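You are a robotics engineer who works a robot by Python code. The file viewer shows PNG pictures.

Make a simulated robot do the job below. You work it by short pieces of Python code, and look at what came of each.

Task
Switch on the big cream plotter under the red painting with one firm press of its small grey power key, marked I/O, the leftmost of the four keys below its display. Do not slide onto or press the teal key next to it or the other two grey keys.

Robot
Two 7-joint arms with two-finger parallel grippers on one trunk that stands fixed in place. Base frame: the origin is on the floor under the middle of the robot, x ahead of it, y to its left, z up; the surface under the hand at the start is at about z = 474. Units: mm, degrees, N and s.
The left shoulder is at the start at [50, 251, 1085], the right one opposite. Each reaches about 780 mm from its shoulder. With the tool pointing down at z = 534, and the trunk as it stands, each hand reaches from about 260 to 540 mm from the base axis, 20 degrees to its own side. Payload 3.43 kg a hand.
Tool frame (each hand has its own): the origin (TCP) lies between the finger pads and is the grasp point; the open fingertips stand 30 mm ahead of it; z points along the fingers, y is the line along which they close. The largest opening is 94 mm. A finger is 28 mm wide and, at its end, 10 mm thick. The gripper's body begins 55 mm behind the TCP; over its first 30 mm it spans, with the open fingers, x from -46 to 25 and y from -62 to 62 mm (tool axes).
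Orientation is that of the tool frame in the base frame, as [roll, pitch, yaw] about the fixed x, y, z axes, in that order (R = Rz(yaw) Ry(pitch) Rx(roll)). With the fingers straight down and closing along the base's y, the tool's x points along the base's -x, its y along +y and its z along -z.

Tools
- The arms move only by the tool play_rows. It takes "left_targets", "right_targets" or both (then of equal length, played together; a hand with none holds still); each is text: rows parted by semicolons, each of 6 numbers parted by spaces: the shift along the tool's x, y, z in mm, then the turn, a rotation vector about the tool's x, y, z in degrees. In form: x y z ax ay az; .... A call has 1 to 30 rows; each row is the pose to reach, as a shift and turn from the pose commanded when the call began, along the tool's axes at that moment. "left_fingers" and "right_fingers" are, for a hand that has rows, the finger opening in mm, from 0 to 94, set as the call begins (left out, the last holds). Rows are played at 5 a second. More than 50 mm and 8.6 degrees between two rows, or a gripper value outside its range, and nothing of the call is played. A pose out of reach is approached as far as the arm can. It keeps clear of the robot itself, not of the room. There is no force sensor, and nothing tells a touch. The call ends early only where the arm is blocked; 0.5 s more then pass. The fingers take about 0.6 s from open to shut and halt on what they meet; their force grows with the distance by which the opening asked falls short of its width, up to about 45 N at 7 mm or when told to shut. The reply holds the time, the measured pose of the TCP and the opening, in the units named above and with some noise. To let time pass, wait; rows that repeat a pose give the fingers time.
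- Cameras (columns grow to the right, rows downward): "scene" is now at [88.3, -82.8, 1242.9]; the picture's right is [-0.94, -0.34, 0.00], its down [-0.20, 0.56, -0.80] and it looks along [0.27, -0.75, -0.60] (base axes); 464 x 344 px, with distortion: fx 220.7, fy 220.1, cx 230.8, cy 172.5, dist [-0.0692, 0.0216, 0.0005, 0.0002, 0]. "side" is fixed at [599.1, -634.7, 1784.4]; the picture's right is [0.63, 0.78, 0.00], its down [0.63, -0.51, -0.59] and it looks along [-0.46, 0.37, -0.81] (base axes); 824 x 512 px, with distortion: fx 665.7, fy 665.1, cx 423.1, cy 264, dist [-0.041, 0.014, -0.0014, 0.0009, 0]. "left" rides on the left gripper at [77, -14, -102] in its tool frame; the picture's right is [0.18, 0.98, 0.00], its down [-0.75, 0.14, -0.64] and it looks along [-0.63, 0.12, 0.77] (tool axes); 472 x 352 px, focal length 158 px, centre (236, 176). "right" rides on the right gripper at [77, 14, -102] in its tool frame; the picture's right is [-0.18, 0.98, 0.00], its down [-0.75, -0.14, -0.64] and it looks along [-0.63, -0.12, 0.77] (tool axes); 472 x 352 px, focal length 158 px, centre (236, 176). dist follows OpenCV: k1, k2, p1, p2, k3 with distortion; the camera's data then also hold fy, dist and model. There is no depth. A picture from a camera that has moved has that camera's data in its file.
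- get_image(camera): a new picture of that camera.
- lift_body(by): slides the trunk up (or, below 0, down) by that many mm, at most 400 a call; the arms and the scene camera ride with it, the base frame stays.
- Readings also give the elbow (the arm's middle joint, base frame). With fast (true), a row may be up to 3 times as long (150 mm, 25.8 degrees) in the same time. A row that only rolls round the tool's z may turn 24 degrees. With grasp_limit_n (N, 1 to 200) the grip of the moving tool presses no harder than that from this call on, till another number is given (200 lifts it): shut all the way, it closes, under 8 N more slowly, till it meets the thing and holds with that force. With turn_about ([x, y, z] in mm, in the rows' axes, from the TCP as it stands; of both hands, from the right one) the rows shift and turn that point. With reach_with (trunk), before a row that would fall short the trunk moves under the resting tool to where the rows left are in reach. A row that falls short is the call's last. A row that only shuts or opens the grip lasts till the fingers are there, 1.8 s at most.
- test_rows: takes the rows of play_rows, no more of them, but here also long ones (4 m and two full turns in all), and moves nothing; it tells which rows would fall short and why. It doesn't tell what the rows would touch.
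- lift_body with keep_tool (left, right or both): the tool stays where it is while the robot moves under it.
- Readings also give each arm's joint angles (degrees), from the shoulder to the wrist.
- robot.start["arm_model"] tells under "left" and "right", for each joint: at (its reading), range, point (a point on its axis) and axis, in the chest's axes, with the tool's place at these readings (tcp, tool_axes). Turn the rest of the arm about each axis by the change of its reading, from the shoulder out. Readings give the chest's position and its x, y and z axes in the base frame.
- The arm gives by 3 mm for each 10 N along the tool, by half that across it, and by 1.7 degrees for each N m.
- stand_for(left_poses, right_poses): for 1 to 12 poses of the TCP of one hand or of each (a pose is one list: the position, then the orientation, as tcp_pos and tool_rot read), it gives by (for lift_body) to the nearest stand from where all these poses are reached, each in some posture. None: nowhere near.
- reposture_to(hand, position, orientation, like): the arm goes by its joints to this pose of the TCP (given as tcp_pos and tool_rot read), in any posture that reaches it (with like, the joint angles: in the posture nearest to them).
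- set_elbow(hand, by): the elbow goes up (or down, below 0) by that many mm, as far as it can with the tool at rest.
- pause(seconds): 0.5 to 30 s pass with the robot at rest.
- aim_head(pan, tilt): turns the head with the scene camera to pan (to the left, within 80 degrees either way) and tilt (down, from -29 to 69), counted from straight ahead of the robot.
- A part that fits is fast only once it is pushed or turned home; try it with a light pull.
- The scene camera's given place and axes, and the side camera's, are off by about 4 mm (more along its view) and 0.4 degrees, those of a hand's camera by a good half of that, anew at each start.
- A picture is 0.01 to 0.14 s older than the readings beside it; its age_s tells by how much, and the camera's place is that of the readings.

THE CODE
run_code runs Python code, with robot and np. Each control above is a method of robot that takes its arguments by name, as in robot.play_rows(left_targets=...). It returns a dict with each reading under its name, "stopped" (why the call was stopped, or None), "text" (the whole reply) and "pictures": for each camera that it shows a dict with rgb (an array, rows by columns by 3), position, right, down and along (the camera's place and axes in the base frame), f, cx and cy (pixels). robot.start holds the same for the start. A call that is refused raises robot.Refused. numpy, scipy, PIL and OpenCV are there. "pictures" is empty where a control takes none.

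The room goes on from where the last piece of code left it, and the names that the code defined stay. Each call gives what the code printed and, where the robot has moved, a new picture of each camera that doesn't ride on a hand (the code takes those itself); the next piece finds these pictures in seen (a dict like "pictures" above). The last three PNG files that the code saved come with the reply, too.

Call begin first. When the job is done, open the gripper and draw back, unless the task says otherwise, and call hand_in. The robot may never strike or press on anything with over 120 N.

Request:
begin()

```text
The code runs in /workdir/runs/start0.
clock: 0.0
left_tcp_pos: [275.6, -44.5, 1286.2]
left_tool_rot: [-179.9, 0.0, -180.0]
left_gripper_width: 94.4
left_joint angles: [150.0, -6.6, -89.9, 54.0, -33.5, 115.2, -105.6]
left_elbow: [197.1, 195.0, 1337.4]
right_tcp_pos: [295.1, -324.6, 1285.3]
right_tool_rot: [179.9, -0.1, -179.9]
right_gripper_width: 94.1
right_joint angles: [2.6, 146.1, 29.9, 82.3, -30.6, 115.2, -158.3]
right_elbow: [54.1, -406.2, 1337.0]
trunk travel left (down, up): [-300.0, 132.0]
chest position: [0.0, 0.1, 1084.2]
chest axes: [[1.0, 0.0, 0.0], [0.0, 1.0, 0.0], [0.0, 0.0, 1.0]]
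head pan, tilt: [-70.1, 36.8]
at 0 s; pictures: scene, side
```

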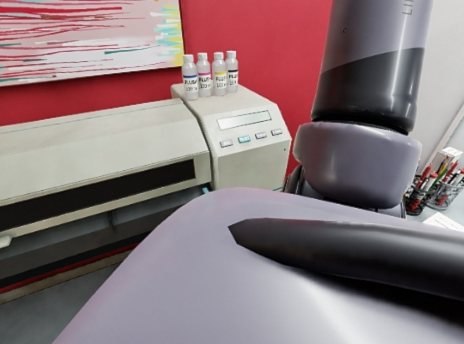

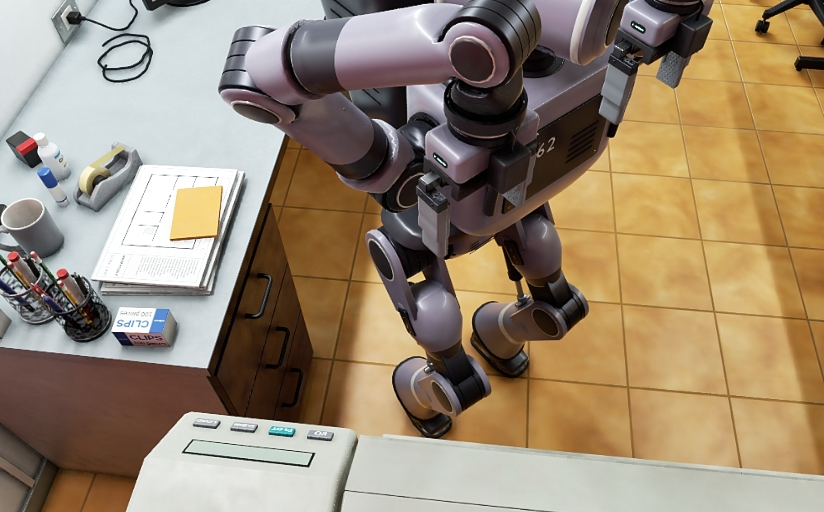

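```python
import cv2, json
from PIL import Image
s=robot.start
for k,v in s.items():
    if k=='pictures':
        for c,p in v.items(): print(c,{a:(b if a!='rgb' else b.shape) for a,b in p.items()})
    elif k!='text': print(k,v)
def crop(rgb,box,sc,name):
    im=Image.fromarray(rgb).crop(box); im=im.resize((im.width*sc,im.height*sc),Image.BICUBIC); im.save(name)
crop(s['pictures']['scene']['rgb'],(190,90,310,190),8,'a.png')
crop(s['pictures']['side']['rgb'],(170,390,370,490),6,'b.png')
r=robot.get_image(camera='right'); print(r['text'])
crop(r['pictures']['right']['rgb'],(0,0,472,352),2,'c.png')
```

```text
stopped None
clock 0.0
left_tcp_pos [275.6, -44.5, 1286.2]
left_tool_rot [-179.9, 0.0, -180.0]
left_gripper_width 94.4
left_joint angles [150.0, -6.6, -89.9, 54.0, -33.5, 115.2, -105.6]
left_elbow [197.1, 195.0, 1337.4]
right_tcp_pos [295.1, -324.6, 1285.3]
right_tool_rot [179.9, -0.1, -179.9]
right_gripper_width 94.1
right_joint angles [2.6, 146.1, 29.9, 82.3, -30.6, 115.2, -158.3]
right_elbow [54.1, -406.2, 1337.0]
trunk travel left (down, up) [-300.0, 132.0]
chest position [0.0, 0.1, 1084.2]
chest axes [[1.0, 0.0, 0.0], [0.0, 1.0, 0.0], [0.0, 0.0, 1.0]]
head pan, tilt [-70.1, 36.8]
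scene {'position': array([  88.3,  -82.8, 1242.9]), 'right': array([-0.9404, -0.3401,  0.    ]), 'down': array([-0.2035,  0.5628, -0.8012]), 'along': array([ 0.2724, -0.7534, -0.5984]), 'f': 220.7, 'cx': 230.8, 'cy': 172.5, 'fy': 220.1, 'dist': array([-0.0692,  0.0216,  0.0005,  0.0002,  0.    ]), 'model': 'radial', 'age_s': 0.051, 'rgb': (344, 464, 3)}
right {'position': array([ 216.6, -310.4, 1387.6]), 'right': array([ 0.1825,  0.9832, -0.0012]), 'down': array([ 0.7544, -0.1392,  0.6415]), 'along': array([ 0.6306, -0.1179, -0.7671]), 'f': 157.7, 'cx': 236.0, 'cy': 176.0, 'age_s': 0.032, 'rgb': (352, 472, 3)}
left {'position': array([ 200.2,  -57.7, 1389.4]), 'right': array([-0.1851,  0.9827, -0.0014]), 'down': array([0.7531, 0.1428, 0.6423]), 'along': array([ 0.6313,  0.1178, -0.7665]), 'f': 157.7, 'cx': 236.0, 'cy': 176.0, 'age_s': 0.051, 'rgb': (352, 472, 3)}
side {'position': array([ 599.1, -634.7, 1784.4]), 'right': array([0.628 , 0.7782, 0.    ]), 'down': array([ 0.6272, -0.5062, -0.592 ]), 'along': array([-0.4607,  0.3718, -0.8059]), 'f': 665.7, 'cx': 423.1, 'cy': 264.0, 'fy': 665.1, 'dist': array([-0.041 ,  0.014 , -0.0014,  0.0009,  0.    ]), 'model': 'radial', 'age_s': 0.045, 'rgb': (512, 824, 3)}
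arm_model {'left': {'at': [150.0, -6.62, -89.92, 53.95, -33.55, 115.16, -105.63], 'range': [[-66.0, 170.0], [-23.0, 147.0], [-147.0, 147.0], [2.0, 144.0], [-164.0, 164.0], [-115.0, 115.0], [-172.0, 172.0]], 'point': [[50.0, 186.7, 0.0], [50.0, 251.1, 0.0], [94.3, 240.8, 76.8], [196.6, 196.9, 254.0], [227.9, 126.5, 308.4], [275.8, -44.1, 391.8], [275.8, -44.1, 336.8]], 'axis': [[0.0, -1.0, 0.0], [-0.866, 0.0, 0.5], [-0.4966, 0.1154, -0.8603], [0.866, -0.0013, -0.5001], [-0.2447, 0.871, -0.426], [0.9628, 0.2704, -0.0002], [-0.0001, 0.001, 1.0]], 'slides': [False, False, False, False, False, False, False], 'tcp': [275.8, -44.3, 201.8], 'tool_axes': [[-1.0, -0.0009, -0.0001], [-0.0009, 1.0, -0.001], [0.0001, -0.001, -1.0]]}, 'right': {'at': [2.55, 146.07, 29.95, 82.29, -30.59, 115.16, -158.28], 'range': [[-66.0, 170.0], [-23.0, 147.0], [-147.0, 147.0], [2.0, 144.0], [-164.0, 164.0], [-115.0, 115.0], [-172.0, 172.0]], 'point': [[50.0, -186.7, 0.0], [50.0, -251.1, 0.0], [46.7, -301.0, 74.0], [56.1, -409.0, 253.0], [130.5, -390.2, 307.8], [295.1, -324.5, 391.1], [295.1, -324.5, 336.1]], 'axis': [[0.0, -1.0, 0.0], [-0.999, 0.0, -0.0446], [-0.037, -0.5582, 0.8288], [-0.5202, 0.7189, 0.461], [0.8405, 0.3355, 0.4254], [-0.3709, 0.9287, 0.0004], [0.0001, 0.0005, -1.0]], 'slides': [False, False, False, False, False, False, False], 'tcp': [295.1, -324.5, 201.1], 'tool_axes': [[-1.0, -0.001, -0.0001], [-0.001, 1.0, 0.0005], [0.0001, 0.0005, -1.0]]}}
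taken
at 0 s; pictures: a.png, b.png, c.png
```

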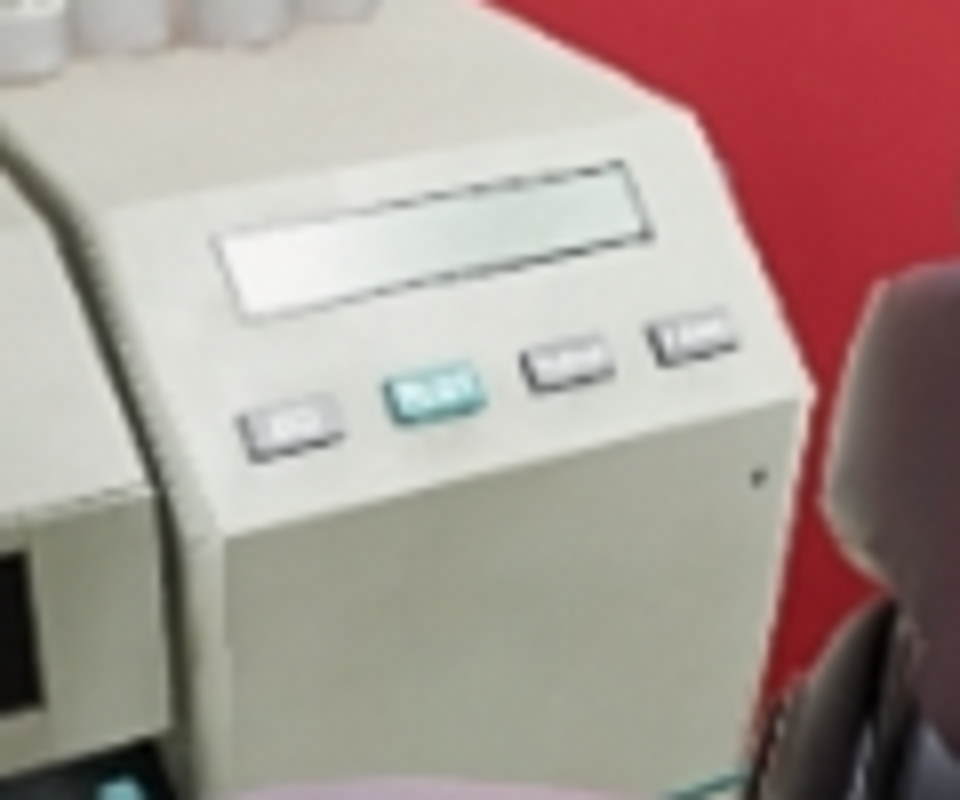

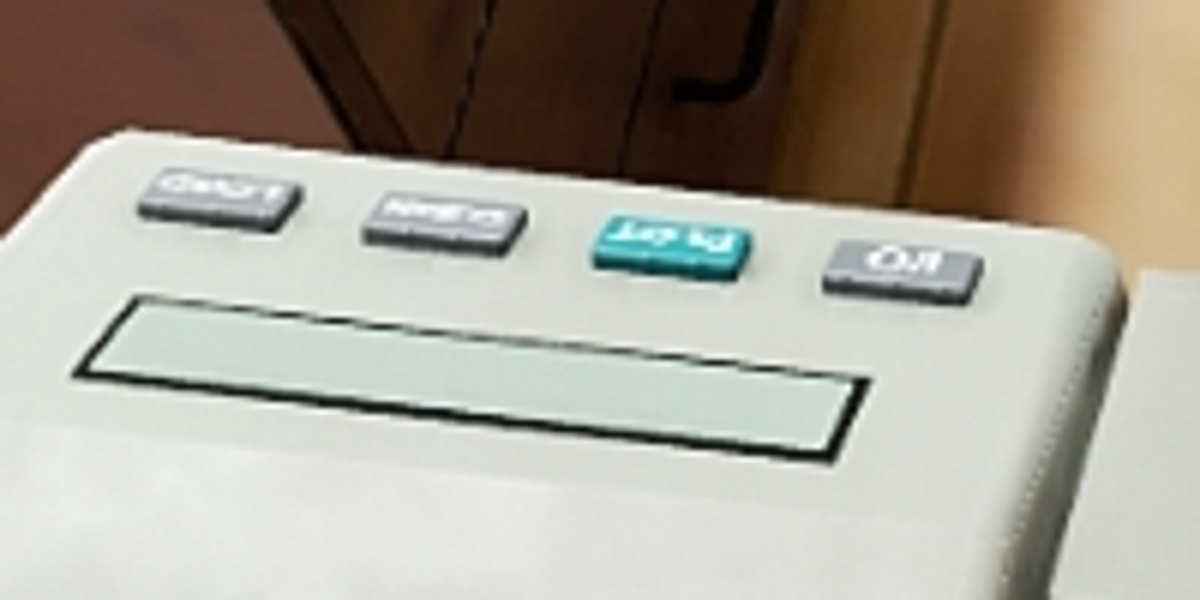

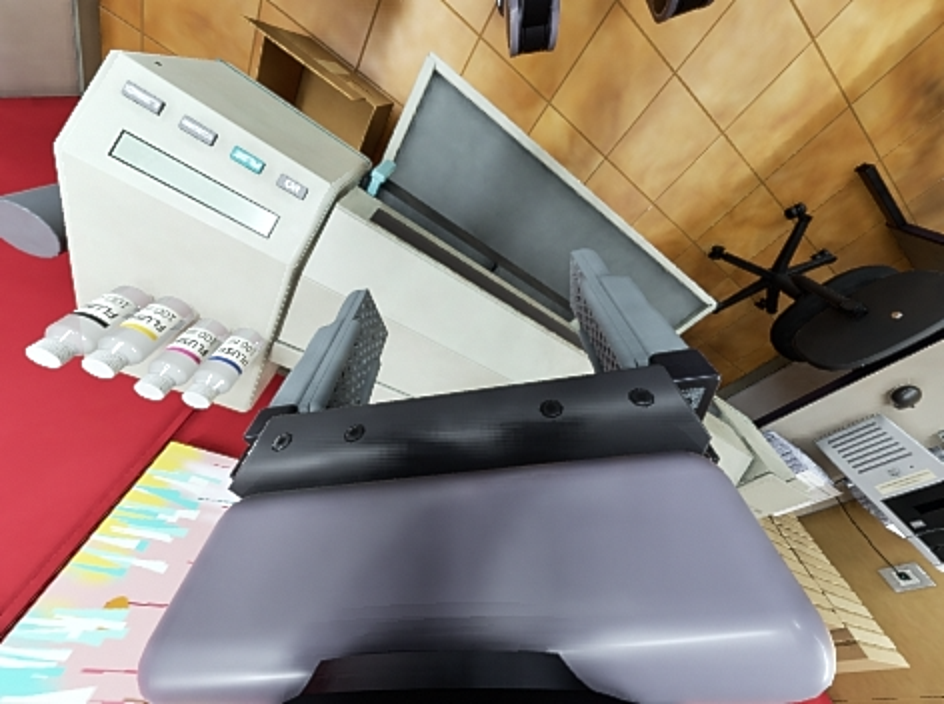

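```python
from scipy.spatial.transform import Rotation as Rot
np.set_printoptions(precision=2,suppress=True,linewidth=150)
def ray(p,u,v):
    K=np.array([[p['f'],0,p['cx']],[0,p.get('fy',p['f']),p['cy']],[0,0,1.]])
    d=p.get('dist',np.zeros(5))
    x,y=cv2.undistortPoints(np.array([[[u,v]]],float),K,np.array(d,float))[0,0]
    w=x*np.array(p['right'])+y*np.array(p['down'])+np.array(p['along'])
    return np.array(p['position']),w/np.linalg.norm(w)
def proj(p,X):
    X=np.atleast_2d(X)-p['position']
    c=np.stack([X@p['right'],X@p['down'],X@p['along']],1)
    K=np.array([[p['f'],0,p['cx']],[0,p.get('fy',p['f']),p['cy']],[0,0,1.]])
    return cv2.projectPoints(c,np.zeros(3),np.zeros(3),K,np.array(p.get('dist',np.zeros(5)),float))[0][:,0]
def tri(rs):
    A=np.zeros((3,3));b=np.zeros(3)
    for o,d in rs:
        M=np.eye(3)-np.outer(d,d);A+=M;b+=M@o
    X=np.linalg.solve(A,b)
    return X,[np.linalg.norm(np.cross(X-o,d)) for o,d in rs]
P0=s['pictures'];R0=r['pictures']['right']
pts={'io':[(290,422),(905,260),(292,186)],'teal':[(434,390),(675,238),(247,158)],'k3':[(567,358),(448,213),(197,129)],'k4':[(694,332),(223,187),(142,96)],
'dTL':[(215,235),(835,463),(269,238)],'dTR':[(625,161),(72,377),(108,154)],'dBR':[(653,238),(135,295),(123,130)],'dBL':[(249,322),(872,378),(280,215)]}
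W={}
for k,(a,b,c) in pts.items():
    rs=[ray(P0['scene'],a[0]/8+190-.5,a[1]/8+90-.5),ray(P0['side'],b[0]/6+170-.5,b[1]/6+390-.5),ray(R0,c[0]/2-.5,c[1]/2-.5)]
    X,e=tri(rs);W[k]=X;print(k,X,np.array(e))
A=np.array([W[k] for k in ['dTL','dTR','dBR','dBL']]);print(np.linalg.svd(A-A.mean(0))[2])
print(W['k4']-W['io'])
```

```text
io [ 263.66 -533.13  977.72] [1.68 1.19 2.42]
teal [ 228.44 -568.35  977.15] [1.06 0.88 1.65]
k3 [ 194.05 -603.45  977.98] [1.22 0.88 1.7 ]
k4 [ 158.88 -638.5   977.51] [1.64 1.15 2.34]
dTL [ 304.98 -571.42 1016.22] [0.73 0.9  0.2 ]
dTR [ 196.6  -681.   1016.46] [1.94 0.34 2.06]
dBR [ 180.51 -663.89  998.17] [1.75 1.37 2.65]
dBL [ 287.2  -554.88  996.74] [0.84 1.52 1.2 ]
[[-0.7  -0.71  0.01]
 [-0.56  0.55 -0.62]
 [ 0.44 -0.44 -0.78]]
[-104.77 -105.38   -0.21]
at 0 s; pictures: none, as the robot has not moved
```

```python
n=np.array([-0.44,0.44,0.78]);n/=np.linalg.norm(n)
key=W['io'].copy()
u=np.array([.7071,.7071,0]) # along row towards I/O end
zt=-n; yt=u-zt*(u@zt); yt/=np.linalg.norm(yt); xt=np.cross(yt,zt)
Rg=np.stack([xt,yt,zt],1);print(Rg)
def eul(R): return Rot.from_matrix(R).as_euler('xyz',degrees=True)
def mat(e): return Rot.from_euler('xyz',e,degrees=True).as_matrix()
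cur={'p':np.array(s['right_tcp_pos']),'R':mat(s['right_tool_rot'])}
def rows_to(p,R,step=25,ang=5,p0=None,R0_=None):
    p0=cur['p'] if p0 is None else p0; Ra=cur['R'] if R0_ is None else R0_
    d=Ra.T@(p-p0); rv=Rot.from_matrix(Ra.T@R).as_rotvec(degrees=True)
    N=int(max(1,np.ceil(np.linalg.norm(d)/step),np.ceil(np.linalg.norm(rv)/ang)))
    return [np.r_[d,rv]*(i/N) for i in range(1,N+1)]
def txt(rows): return '; '.join(' '.join('%.2f'%x for x in r_) for r_ in rows)
for h in [150,100,60,25]:
    p=key+n*h
    print(h,p,robot.test_rows(right_targets=txt(rows_to(p,Rg)))['text'])
print(robot.stand_for(right_poses=[list(key+n*h)+list(eul(Rg)) for h in [150,100,60,25]])['text'])
# bottles
for nm,a,b in [('b1',(189,56),(199,398)),('b4',(231,52),(43,352))]:
    print(nm,tri([ray(P0['scene'],*a),ray(R0,b[0]/2,b[1]/2)]))
```

```text
[[-0.55  0.71  0.44]
 [ 0.55  0.71 -0.44]
 [-0.62  0.   -0.78]]
150 [ 197.51 -466.98 1094.97] right hand would fall short: row 12 (row 12: joint 4 at its end (1 is at the shoulder); short by 3.0 mm and 1.0 degrees; the last pose is in reach with the trunk moved by -50.0 mm; with reach_with the robot looks for a place from which the rows are in reach)
100 [ 219.56 -489.03 1055.89] right hand would fall short: row 12 (row 12: joint 4 at its end (1 is at the shoulder); short by 9.0 mm and 2.0 degrees; the last pose is in reach with the trunk moved by -50.0 mm; with reach_with the robot looks for a place from which the rows are in reach)
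60 [ 237.2  -506.67 1024.62] every row is in reach
25 [ 252.63 -522.1   997.26] every row is in reach
by: -100.0
b1 (array([ 424.08, -667.7 , 1145.46]), [np.float64(2.5623891704755066), np.float64(2.5623891704754977)])
b4 (array([ 336.98, -770.64, 1145.74]), [np.float64(0.5503514162988389), np.float64(0.5503514162988671)])
at 0 s; pictures: scene, side
```

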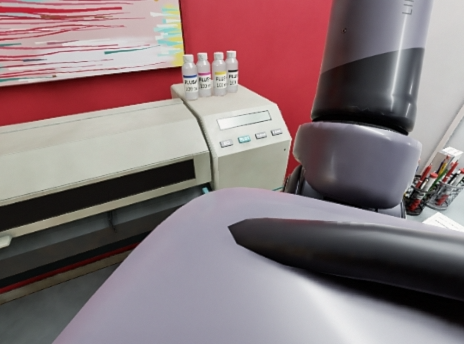

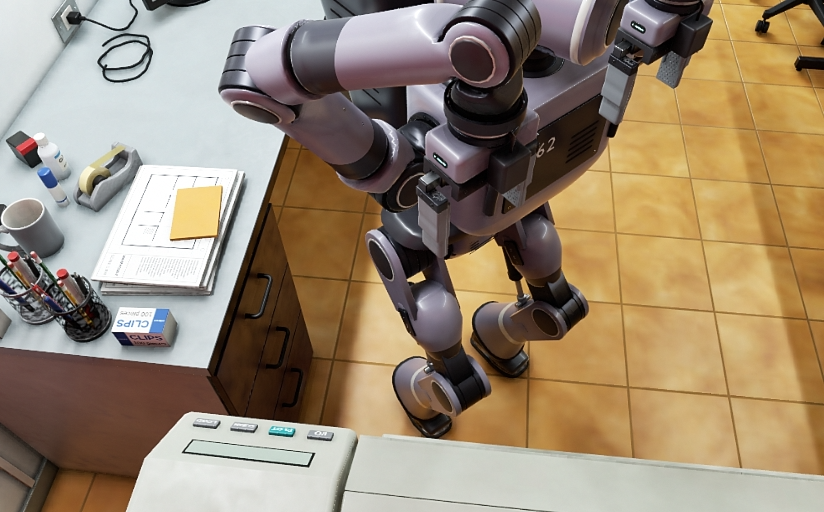

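```python
def Rt(tilt):
    a=np.radians(tilt); z=np.array([np.sin(a)*.7071,-np.sin(a)*.7071,-np.cos(a)]); y=u/np.linalg.norm(u); z=z-y*(y@z); z/=np.linalg.norm(z)
    return np.stack([np.cross(y,z),y,z],1)
for tl in [20,28,33,39]:
    for h in [130,100,80]:
        print(tl,h,robot.test_rows(right_targets=txt(rows_to(key+n*h,Rt(tl))))['text'][:110])
print('knee',tri([ray(P0['side'],465,392),ray(R0,265,14)]))
print('tray',ray(R0,215,27),ray(R0,359,152))
```

```text
20 130 every row is in reach
20 100 every row is in reach
20 80 every row is in reach
28 130 every row is in reach
28 100 every row is in reach
28 80 every row is in reach
33 130 every row is in reach
33 100 every row is in reach
33 80 every row is in reach
39 130 right hand would fall short: row 12 (row 12: joint 4 at its end (1 is at the shoulder); short by 9.0 mm and 2.
39 100 right hand would fall short: row 12 (row 12: joint 4 at its end (1 is at the shoulder); short by 11.0 mm and 2
39 80 right hand would fall short: row 13 (row 13: joint 4 at its end (1 is at the shoulder); short by 9.0 mm and 2.
knee (array([ 147.63, -162.9 ,  419.05]), [np.float64(9.897765996335853), np.float64(9.897765996335822)])
tray (array([ 216.6, -310.4, 1387.6]), array([-0.08, -0.08, -0.99])) (array([ 216.6, -310.4, 1387.6]), array([ 0.52,  0.52, -0.68]))
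at 0 s; pictures: scene, side
```

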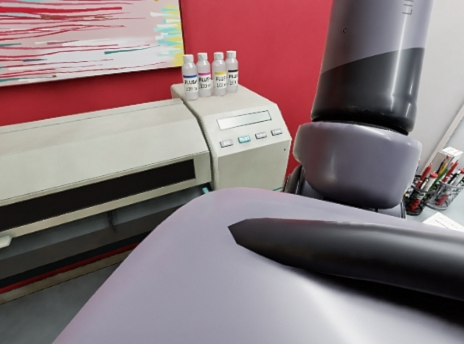

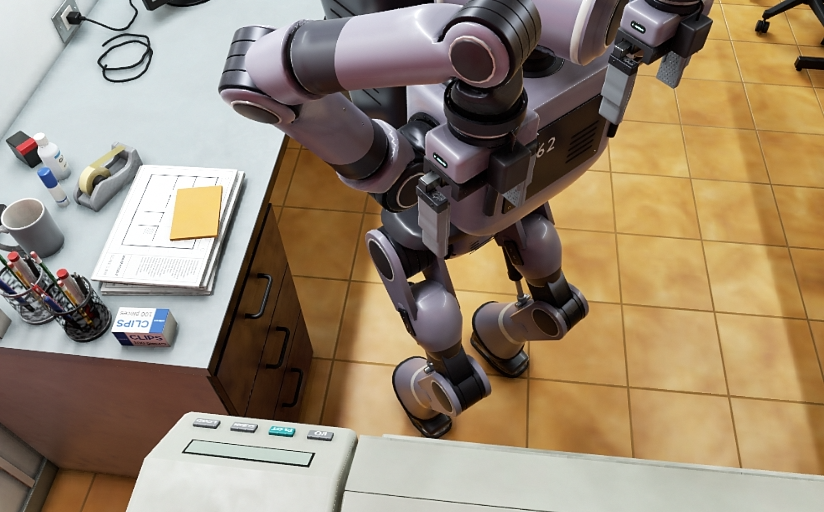

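```python
log=[]
def go(p,R,fingers=None,step=25,ang=5,hold=1):
    rows=rows_to(p,R,step,ang); rows+= [rows[-1]]*hold
    kw={} if fingers is None else {'right_fingers':fingers}
    o=robot.play_rows(right_targets=txt(rows),**kw)
    if o['stopped'] is None: cur['p']=np.array(p,float);cur['R']=R.copy()
    else: cur['p']=np.array(o['right_tcp_pos']);cur['R']=mat(o['right_tool_rot'])
    print('stopped',o['stopped'],'tcp',o['right_tcp_pos'],'want',p,'rot',o['right_tool_rot'],eul(R),'w',o['right_gripper_width'],'j',o['right_joint angles'],'elb',o['right_elbow'],'chest',o.get('chest position'))
    log.append(o)
    return o
o=go(key+n*130,Rt(28))
R1=robot.get_image(camera='right')['pictures']['right'];o1=o
crop(R1['rgb'],(0,0,472,352),3,'a.png')
print({k:proj(R1,v)[0]*3+1.5 for k,v in W.items()})
```

```text
stopped None tcp [207.2, -474.3, 1078.0] want [ 206.33 -475.8  1079.34] rot [179.9, 28.0, 134.8] [180.  28. 135.] w 94.1 j [69.6, 133.2, -36.2, 138.5, -75.6, 88.8, -120.8] elb [-124.4, -475.0, 1169.2] chest [0.1, -0.3, 1087.6]
{'io': array([720.43, 396.01]), 'teal': array([626.43, 411.97]), 'k3': array([538.55, 429.63]), 'k4': array([453.51, 444.04]), 'dTL': array([744.13, 508.39]), 'dTR': array([500.95, 545.6 ]), 'dBR': array([482.15, 503.74]), 'dBL': array([734.25, 459.28])}
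at 3 s; pictures: scene, side, a.png
```

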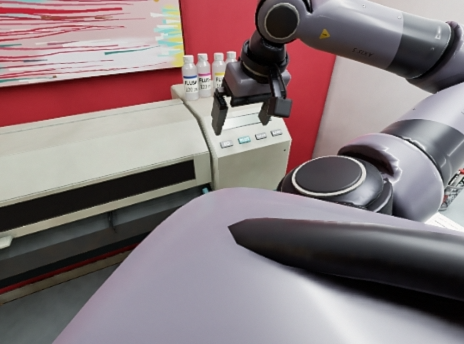

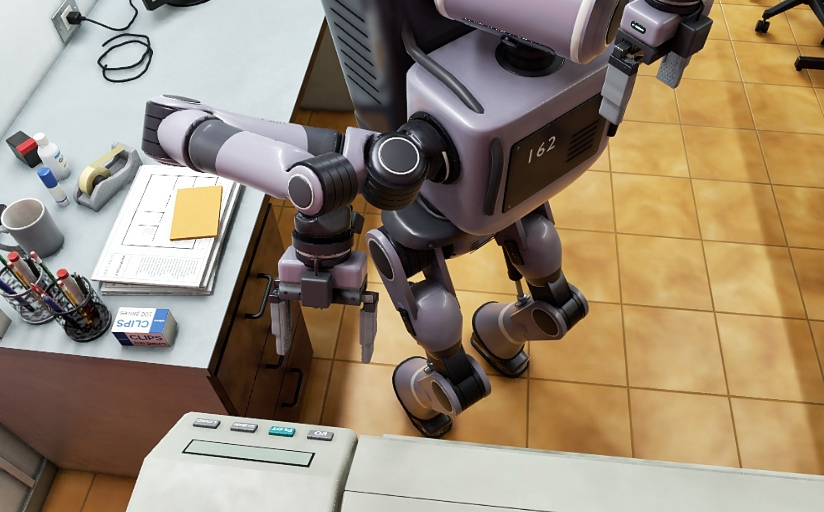

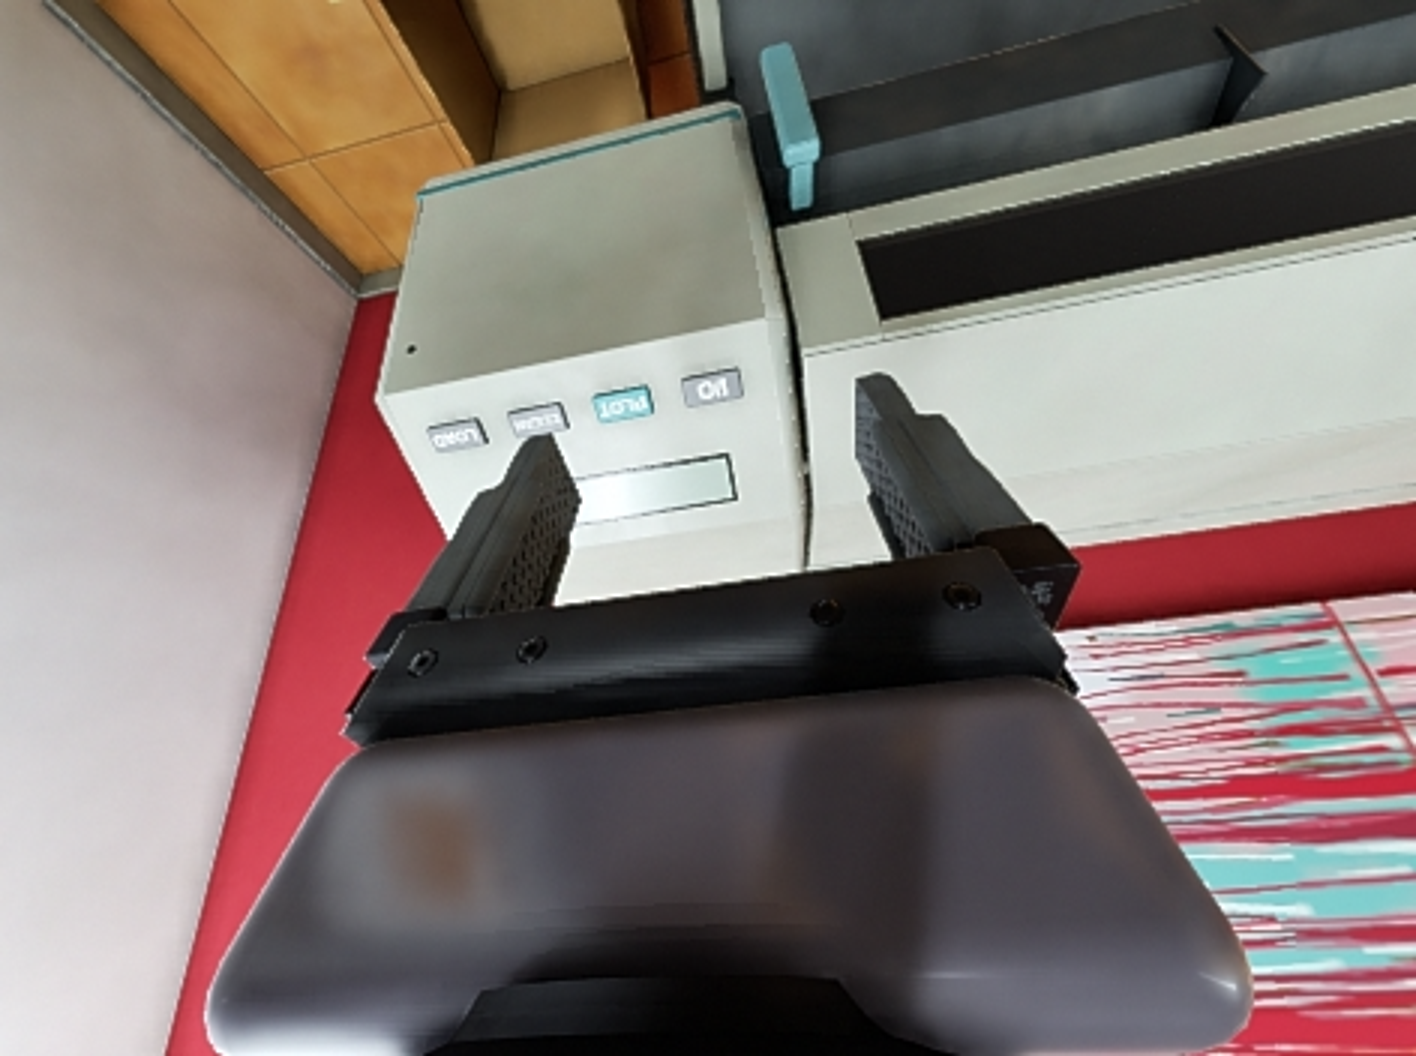

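```python
o2=go(key+n*72,Rt(36),step=15,hold=3)
R2=robot.get_image(camera='right')['pictures']['right']
crop(R2['rgb'],(110,90,310,200),7,'a.png')
crop(R1['rgb'],(110,90,310,200),7,'b.png')
o3=go(cur['p'],cur['R'],fingers=0,hold=5)
R3=robot.get_image(camera='right')['pictures']['right']
crop(R3['rgb'],(110,90,310,200),7,'c.png')
for R_ in (R1,R2,R3): print({a:b for a,b in R_.items() if a!='rgb'})
```

```text
stopped None tcp [233.9, -501.0, 1033.8] want [ 231.91 -501.38 1034.  ] rot [179.9, 35.8, 134.8] [180.  36. 135.] w 94.1 j [70.7, 133.0, -51.6, 142.8, -94.5, 76.0, -116.8] elb [-129.0, -480.3, 1161.9] chest [0.1, -0.3, 1087.6]
stopped None tcp [233.7, -500.8, 1033.8] want [ 231.91 -501.38 1034.  ] rot [-180.0, 36.2, 134.9] [180.  36. 135.] w 0.0 j [70.7, 133.1, -51.6, 143.1, -95.0, 75.9, -116.6] elb [-125.7, -481.4, 1161.7] chest [0.1, -0.3, 1087.6]
{'position': array([ 134.1, -383.9, 1131.6]), 'right': array([0.81, 0.58, 0.09]), 'down': array([ 0.16, -0.36,  0.92]), 'along': array([ 0.56, -0.73, -0.38]), 'f': 157.7, 'cx': 236.0, 'cy': 176.0, 'age_s': 0.026}
{'position': array([ 155.8, -404.3, 1071.2]), 'right': array([0.8 , 0.59, 0.11]), 'down': array([ 0.07, -0.27,  0.96]), 'along': array([ 0.59, -0.76, -0.25]), 'f': 157.7, 'cx': 236.0, 'cy': 176.0, 'age_s': 0.033}
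{'position': array([ 157.1, -404.9, 1071.5]), 'right': array([0.8 , 0.59, 0.11]), 'down': array([ 0.06, -0.26,  0.96]), 'along': array([ 0.59, -0.77, -0.25]), 'f': 157.7, 'cx': 236.0, 'cy': 176.0, 'age_s': 0.029}
at 7 s; pictures: scene, side, a.png, b.png, c.png
```

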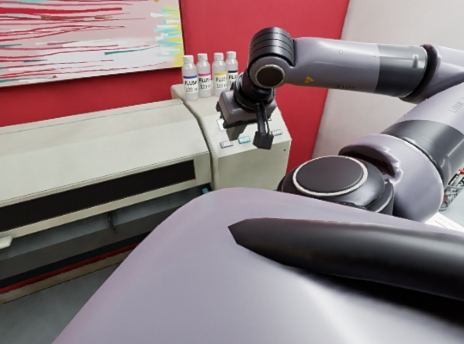

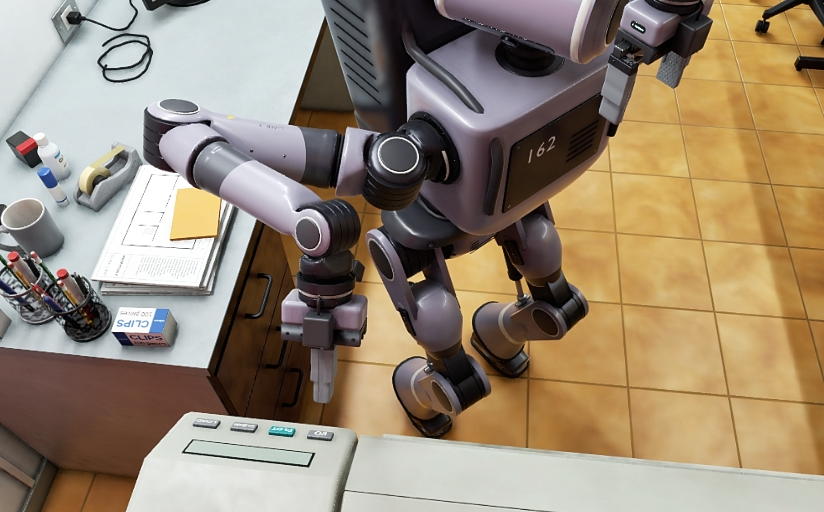

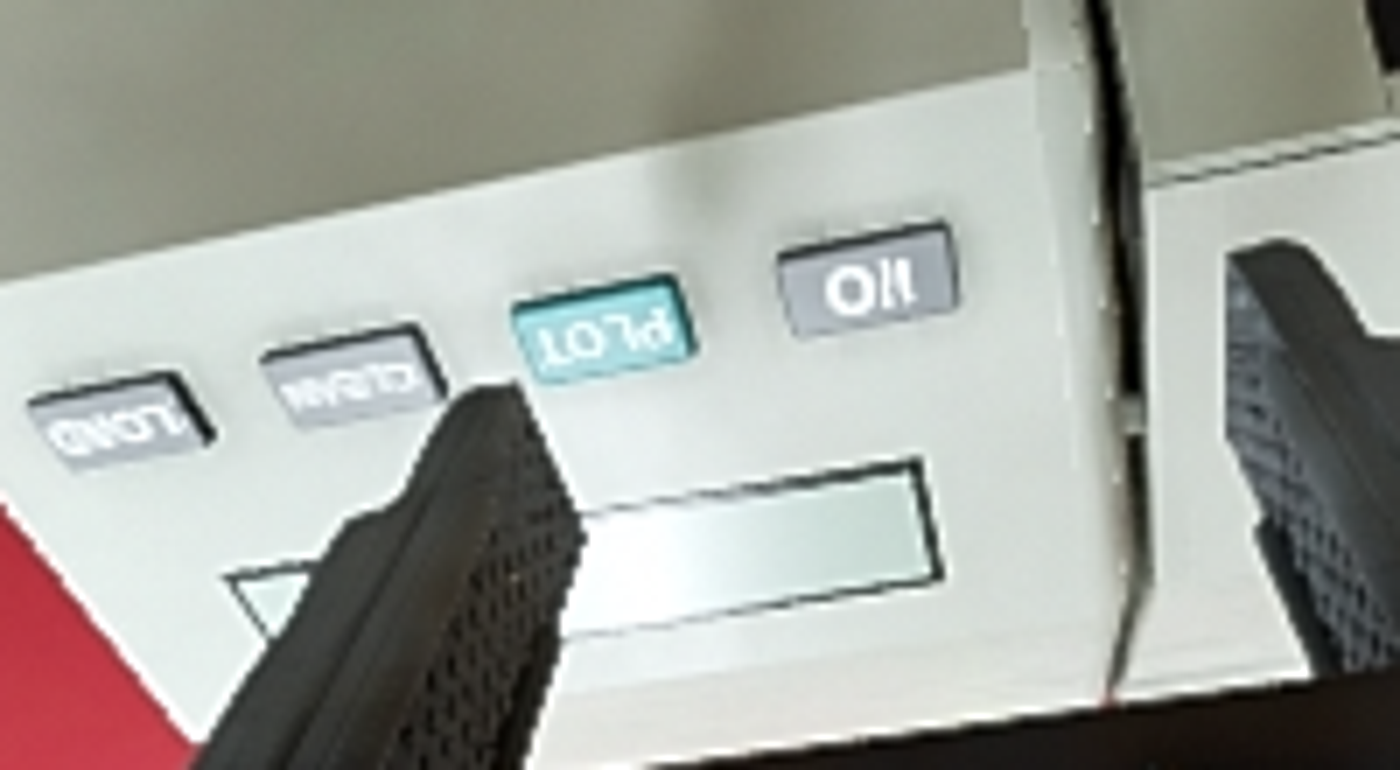

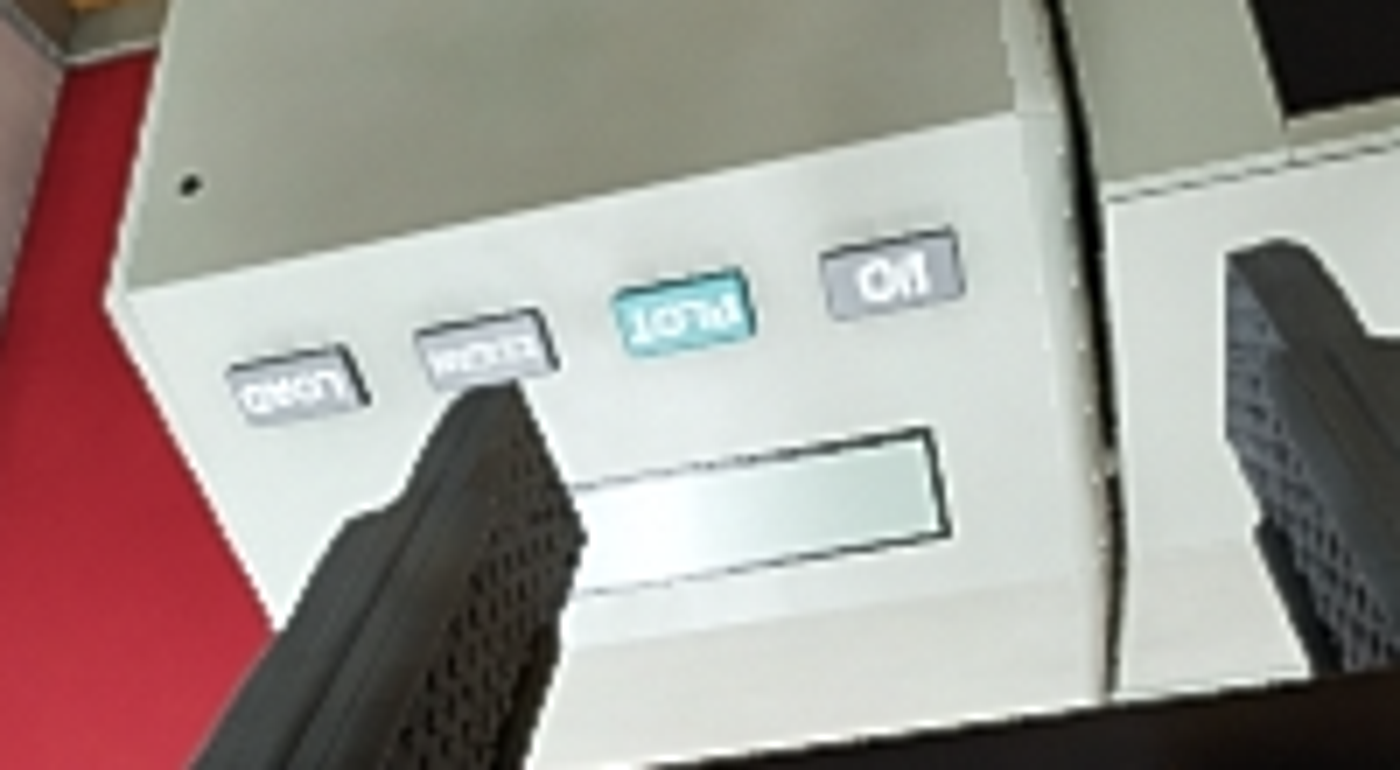

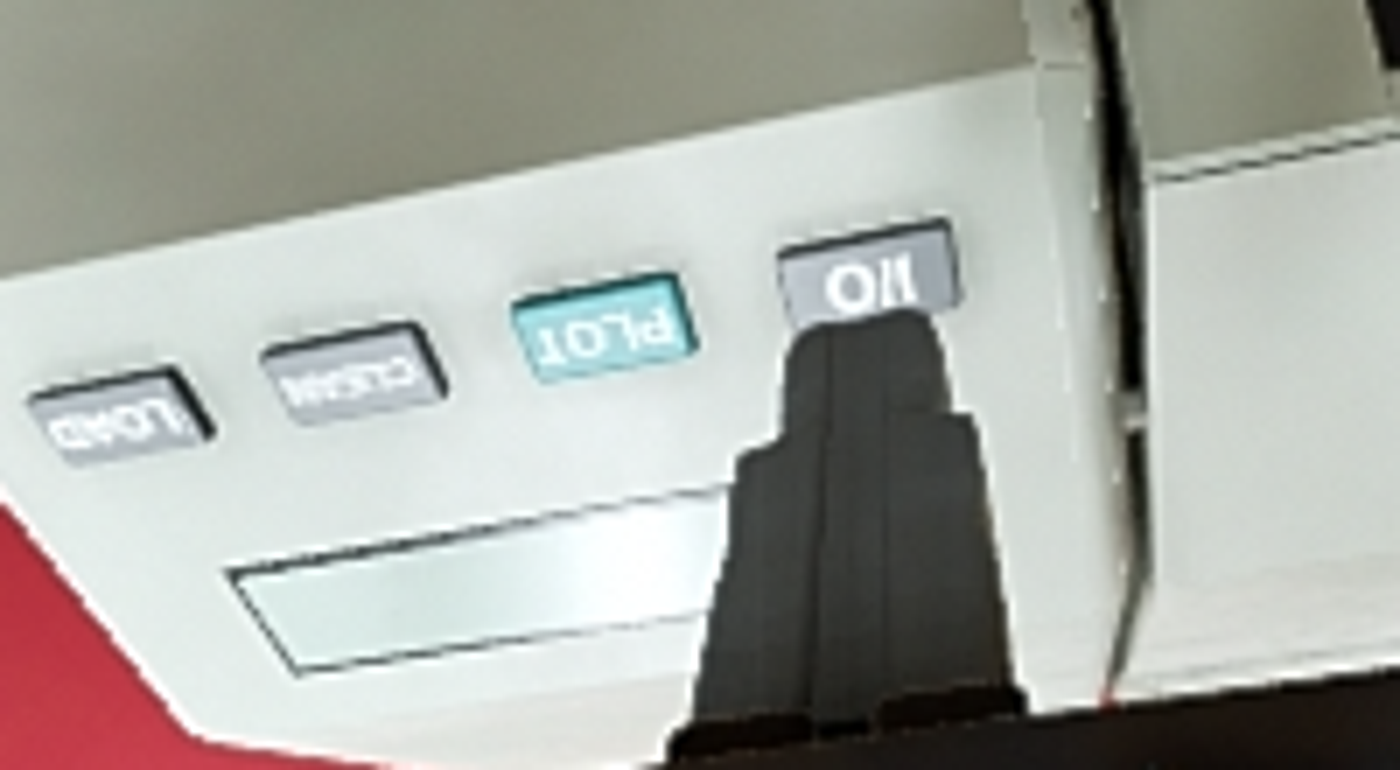

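```python
from scipy.optimize import least_squares
def c7(a): return (a[0]/7+110-.5,a[1]/7+90-.5)
obs=[]
for k,(a,b,c) in pts.items():
    obs+=[('scene',P0['scene'],k,(a[0]/8+190-.5,a[1]/8+90-.5)),('side',P0['side'],k,(b[0]/6+170-.5,b[1]/6+390-.5)),('hand',R0,k,(c[0]/2-.5,c[1]/2-.5))]
for k,a in {'io':(892,277),'teal':(683,317),'k3':(483,355),'k4':(294,390),'dTL':(951,538),'dBL':(932,428)}.items(): obs.append(('hand',R1,k,c7(a)))
for k,a in {'io':(869,286),'teal':(602,335),'k3':(351,382),'k4':(117,426),'dTL':(944,580),'dBL':(921,457),'dBR':(223,576)}.items(): obs.append(('hand',R2,k,c7(a)))
for k,a in {'io':(870,283),'teal':(603,333),'k3':(351,380),'k4':(117,423),'dBR':(225,571),'dTR':(298,677)}.items(): obs.append(('hand',R3,k,c7(a)))
names=list(pts)
def adj(p,d):
    A=np.stack([p['right'],p['down'],p['along']],1); q=dict(p)
    q['position']=p['position']+A@d[:3]; B=A@Rot.from_rotvec(d[3:],degrees=True).as_matrix()
    q['right'],q['down'],q['along']=B.T; return q
def solve(off=0.0,extra=[]):
    def res(x):
        D={'scene':x[:6],'side':x[6:12],'hand':x[12:18]};X=dict(zip(names,x[18:].reshape(-1,3)))
        e=[(proj(adj(p,D[c]),X[k])[0]-np.array(uv)-off)/(0.4 if c!='side' else .6) for c,p,k,uv in obs]
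        e+=[(proj(adj(p,D[c]),Y)[0]-np.array(uv)-off)/0.7 for c,p,Y,uv in extra]
        pr=[D['scene']/[3,3,5,.3,.3,.3],D['side']/[3,3,5,.3,.3,.3],D['hand']/[1.5,1.5,2.5,.2,.2,.2]]
        return np.concatenate(e+pr)
    so=least_squares(res,np.r_[np.zeros(18),np.concatenate([W[k] for k in names])])
    return so
for off in (0,.5):
    so=solve(off);x=so.x;print(off,so.cost,x[:18].reshape(3,6));X=dict(zip(names,x[18:].reshape(-1,3)));print(X)
    A=np.array([X[k] for k in ['dTL','dTR','dBR','dBL']]);nn=np.linalg.svd(A-A.mean(0))[2][2];print(nn,[(X[k]-A.mean(0))@nn for k in names[:4]], np.sqrt(np.diag(np.linalg.inv(so.jac.T@so.jac)))[18:21])
def mark(p,Xs,box,sc,name):
    im=np.array(Image.fromarray(p['rgb']).crop(box).resize(((box[2]-box[0])*sc,(box[3]-box[1])*sc),Image.BICUBIC))
    for q in proj(p,np.array(Xs)):
        cv2.circle(im,(int((q[0]+.5-box[0])*sc),int((q[1]+.5-box[1])*sc)),3,(255,0,0),-1)
    Image.fromarray(im).save(name)
def tipc(o,ys=(-10,10)):
    p=np.array(o['right_tcp_pos']);R=mat(o['right_tool_rot'])
    return [p+R@np.array([a,b,30]) for a in (-14,0,14) for b in ys]
mark(seen['side'],tipc(o3)+[X['io']],(270,340,370,460),8,'a.png')
mark(R3,tipc(o3)+[X['io']],(110,90,310,200),7,'b.png')
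mark(R2,tipc(o2,(-57,-47,47,57))+[X['io']],(110,90,310,200),7,'c.png')
```

```text
0 39.3357338676725 [[ 0.86  0.24  4.33 -0.06 -0.1  -0.34]
 [-1.31  2.52  1.06 -0.39 -0.23 -0.16]
 [-0.02  2.14 -3.6  -0.24  0.14  0.14]]
{'io': array([ 265.95, -539.66,  970.68]), 'teal': array([ 230.68, -575.35,  970.71]), 'k3': array([ 195.54, -611.05,  970.93]), 'k4': array([ 160.58, -646.27,  971.04]), 'dTL': array([ 308.26, -578.34, 1010.36]), 'dTR': array([ 199.83, -688.36, 1011.98]), 'dBR': array([ 182.51, -671.63,  992.19]), 'dBL': array([ 290.65, -561.17,  990.93])}
[-0.44  0.44  0.78] [np.float64(4.872617442196999), np.float64(4.621640829466768), np.float64(4.4717732973575215), np.float64(4.355268111709834)] [0.89 1.38 1.29]
0.5 37.33327355513547 [[ 0.16 -0.3   3.61  0.01 -0.16 -0.37]
 [-1.24  2.31 -0.02 -0.37 -0.26 -0.13]
 [-0.4   1.69 -3.55 -0.2   0.07  0.12]]
{'io': array([ 266.2 , -539.9 ,  970.53]), 'teal': array([ 230.86, -575.63,  970.61]), 'k3': array([ 195.63, -611.36,  970.88]), 'k4': array([ 160.58, -646.63,  971.03]), 'dTL': array([ 308.62, -578.57, 1010.41]), 'dTR': array([ 199.94, -688.74, 1012.12]), 'dBR': array([ 182.57, -672.01,  992.28]), 'dBL': array([ 290.98, -561.4 ,  990.91])}
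[-0.44  0.45  0.78] [np.float64(4.837962732463895), np.float64(4.606438402395532), np.float64(4.471524751265485), np.float64(4.370155945691259)] [0.89 1.38 1.29]
at 7 s; pictures: a.png, b.png, c.png
```

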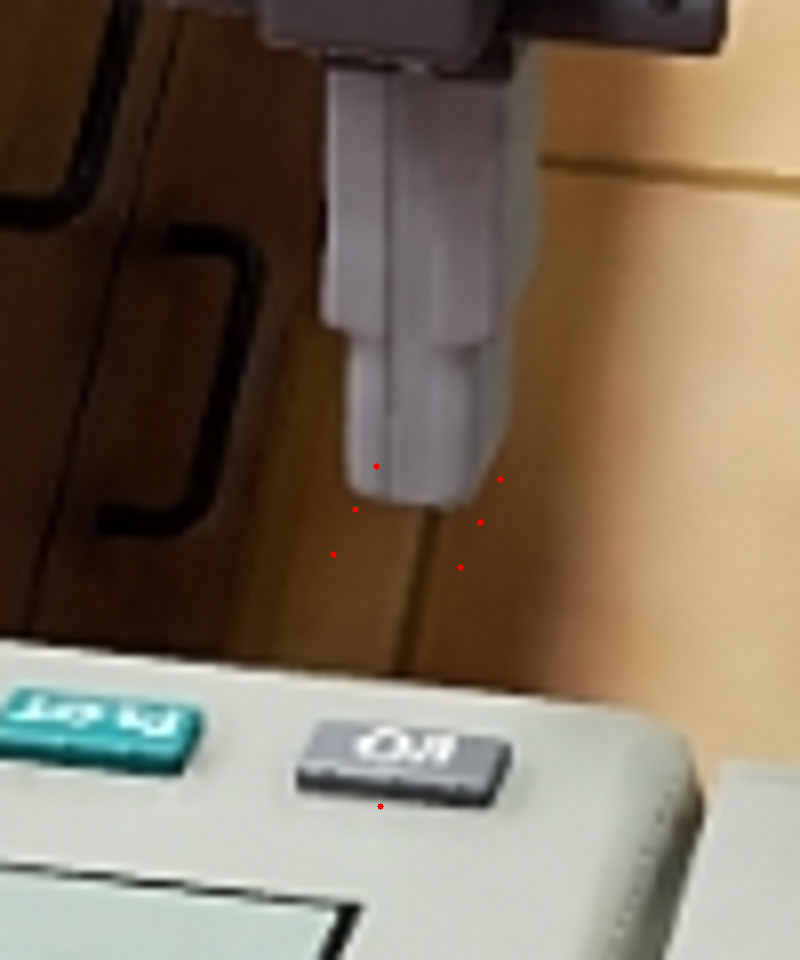

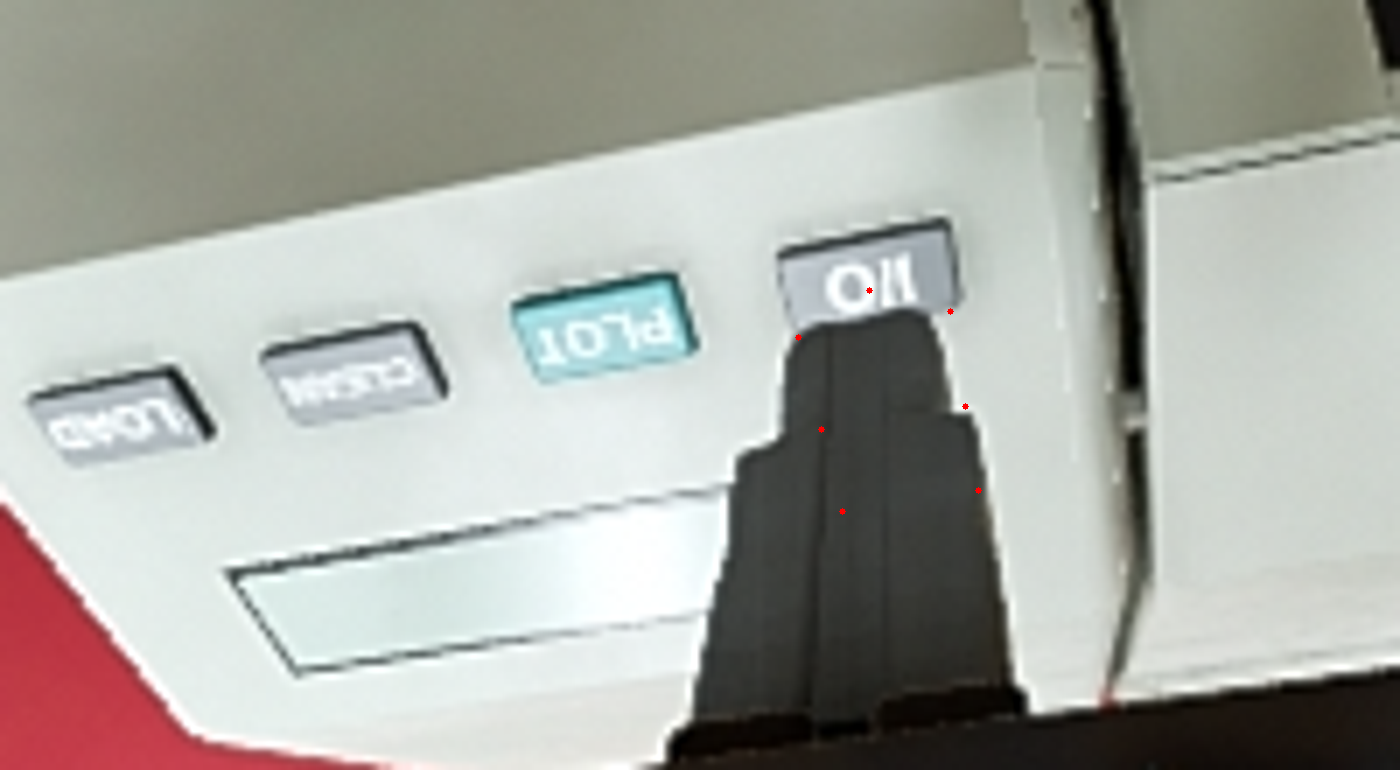

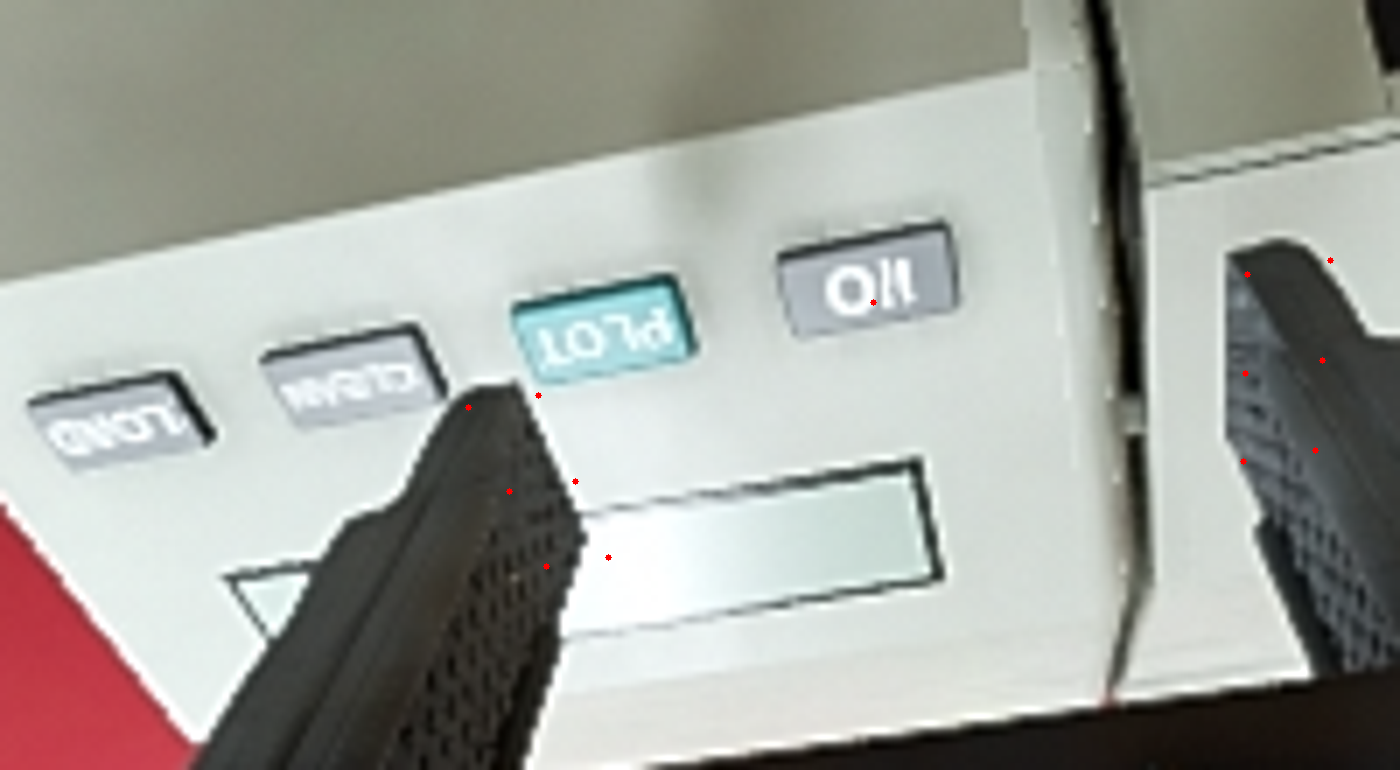

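```python
def tp(o,v): return np.array(o['right_tcp_pos'])+mat(o['right_tool_rot'])@np.array(v,float)
side3=seen['side']
extra=[('side',side3,tp(o3,(-14,0,30)),(411/8+270-.5,504/8+340-.5)),
('hand',R2,tp(o2,(14,-47,30)),c7((516,380))),('hand',R2,tp(o2,(-14,-47,30)),c7((586,538))),
('hand',R2,tp(o2,(14,47,30)),c7((1227,254))),('hand',R2,tp(o2,(-14,47,30)),c7((1227,437))),
('hand',R3,tp(o3,(14,0,30)),c7((860,316)))]
for off in (0,.5):
    so=solve(off,extra);x=so.x;print(off,so.cost,x[:18].reshape(3,6));X=dict(zip(names,x[18:].reshape(-1,3)));print(X['io'],X['teal'])
    print(so.fun[-18-12:-18]*.7)
    A=np.array([X[k] for k in ['dTL','dTR','dBR','dBL']]);nn=np.linalg.svd(A-A.mean(0))[2][2];print(nn,np.degrees(np.arccos(abs(nn[2]))))
Dh=x[12:18];Ds=x[6:12]
key=X['io'].copy(); n=nn*np.sign(nn[2])
print('key in tool',mat(o3['right_tool_rot']).T@(key-np.array(o3['right_tcp_pos'])))
# key size
def onplane(p,uv,P,nrm):
    o,d=ray(p,*uv);return o+d*((P-o)@nrm)/(d@nrm)
for a in [(779,264),(946,230),(957,308),(797,340)]:
    q=onplane(adj(R2,Dh),np.array(c7(a))+.5,key,n);print(Rt(38.5).T@(q-key))
for h in (60,45,35,30,20): print(h,robot.test_rows(right_targets=txt(rows_to(key+n*h,Rt(38))))['text'])
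```

```text
0 50.25968513095873 [[-0.03  0.    5.76 -0.03 -0.19 -0.43]
 [-0.88  2.89  2.37 -0.4  -0.16 -0.21]
 [ 2.28  1.95 -1.85 -0.28  0.06 -0.05]]
[ 267.49 -538.64  971.3 ] [ 232.5  -574.1   971.48]
[ 0.21 -0.04  1.2  -0.29  1.38  0.19 -0.3   0.54 -0.69  1.01 -0.64 -1.26]
[-0.44  0.44  0.78] 38.73207192937229
0.5 48.2654881013717 [[-0.75 -0.57  5.02  0.04 -0.26 -0.46]
 [-0.82  2.6   1.33 -0.38 -0.19 -0.19]
 [ 1.97  1.61 -1.88 -0.23 -0.01 -0.07]]
[ 267.71 -538.73  971.32] [ 232.66 -574.22  971.54]
[ 0.17 -0.14  1.23 -0.29  1.36  0.14 -0.27  0.58 -0.71  0.99 -0.62 -1.24]
[-0.44  0.45  0.78] 38.79350981119126
key in tool [-4.16 -2.68 80.47]
[  7.56 -14.96  -0.01]
[ 8.14 14.68  0.09]
[-6.05 14.52  0.02]
[ -6.81 -15.11  -0.09]
60 every row is in reach
45 every row is in reach
35 every row is in reach
30 every row is in reach
20 every row is in reach
at 7 s; pictures: scene, side
```

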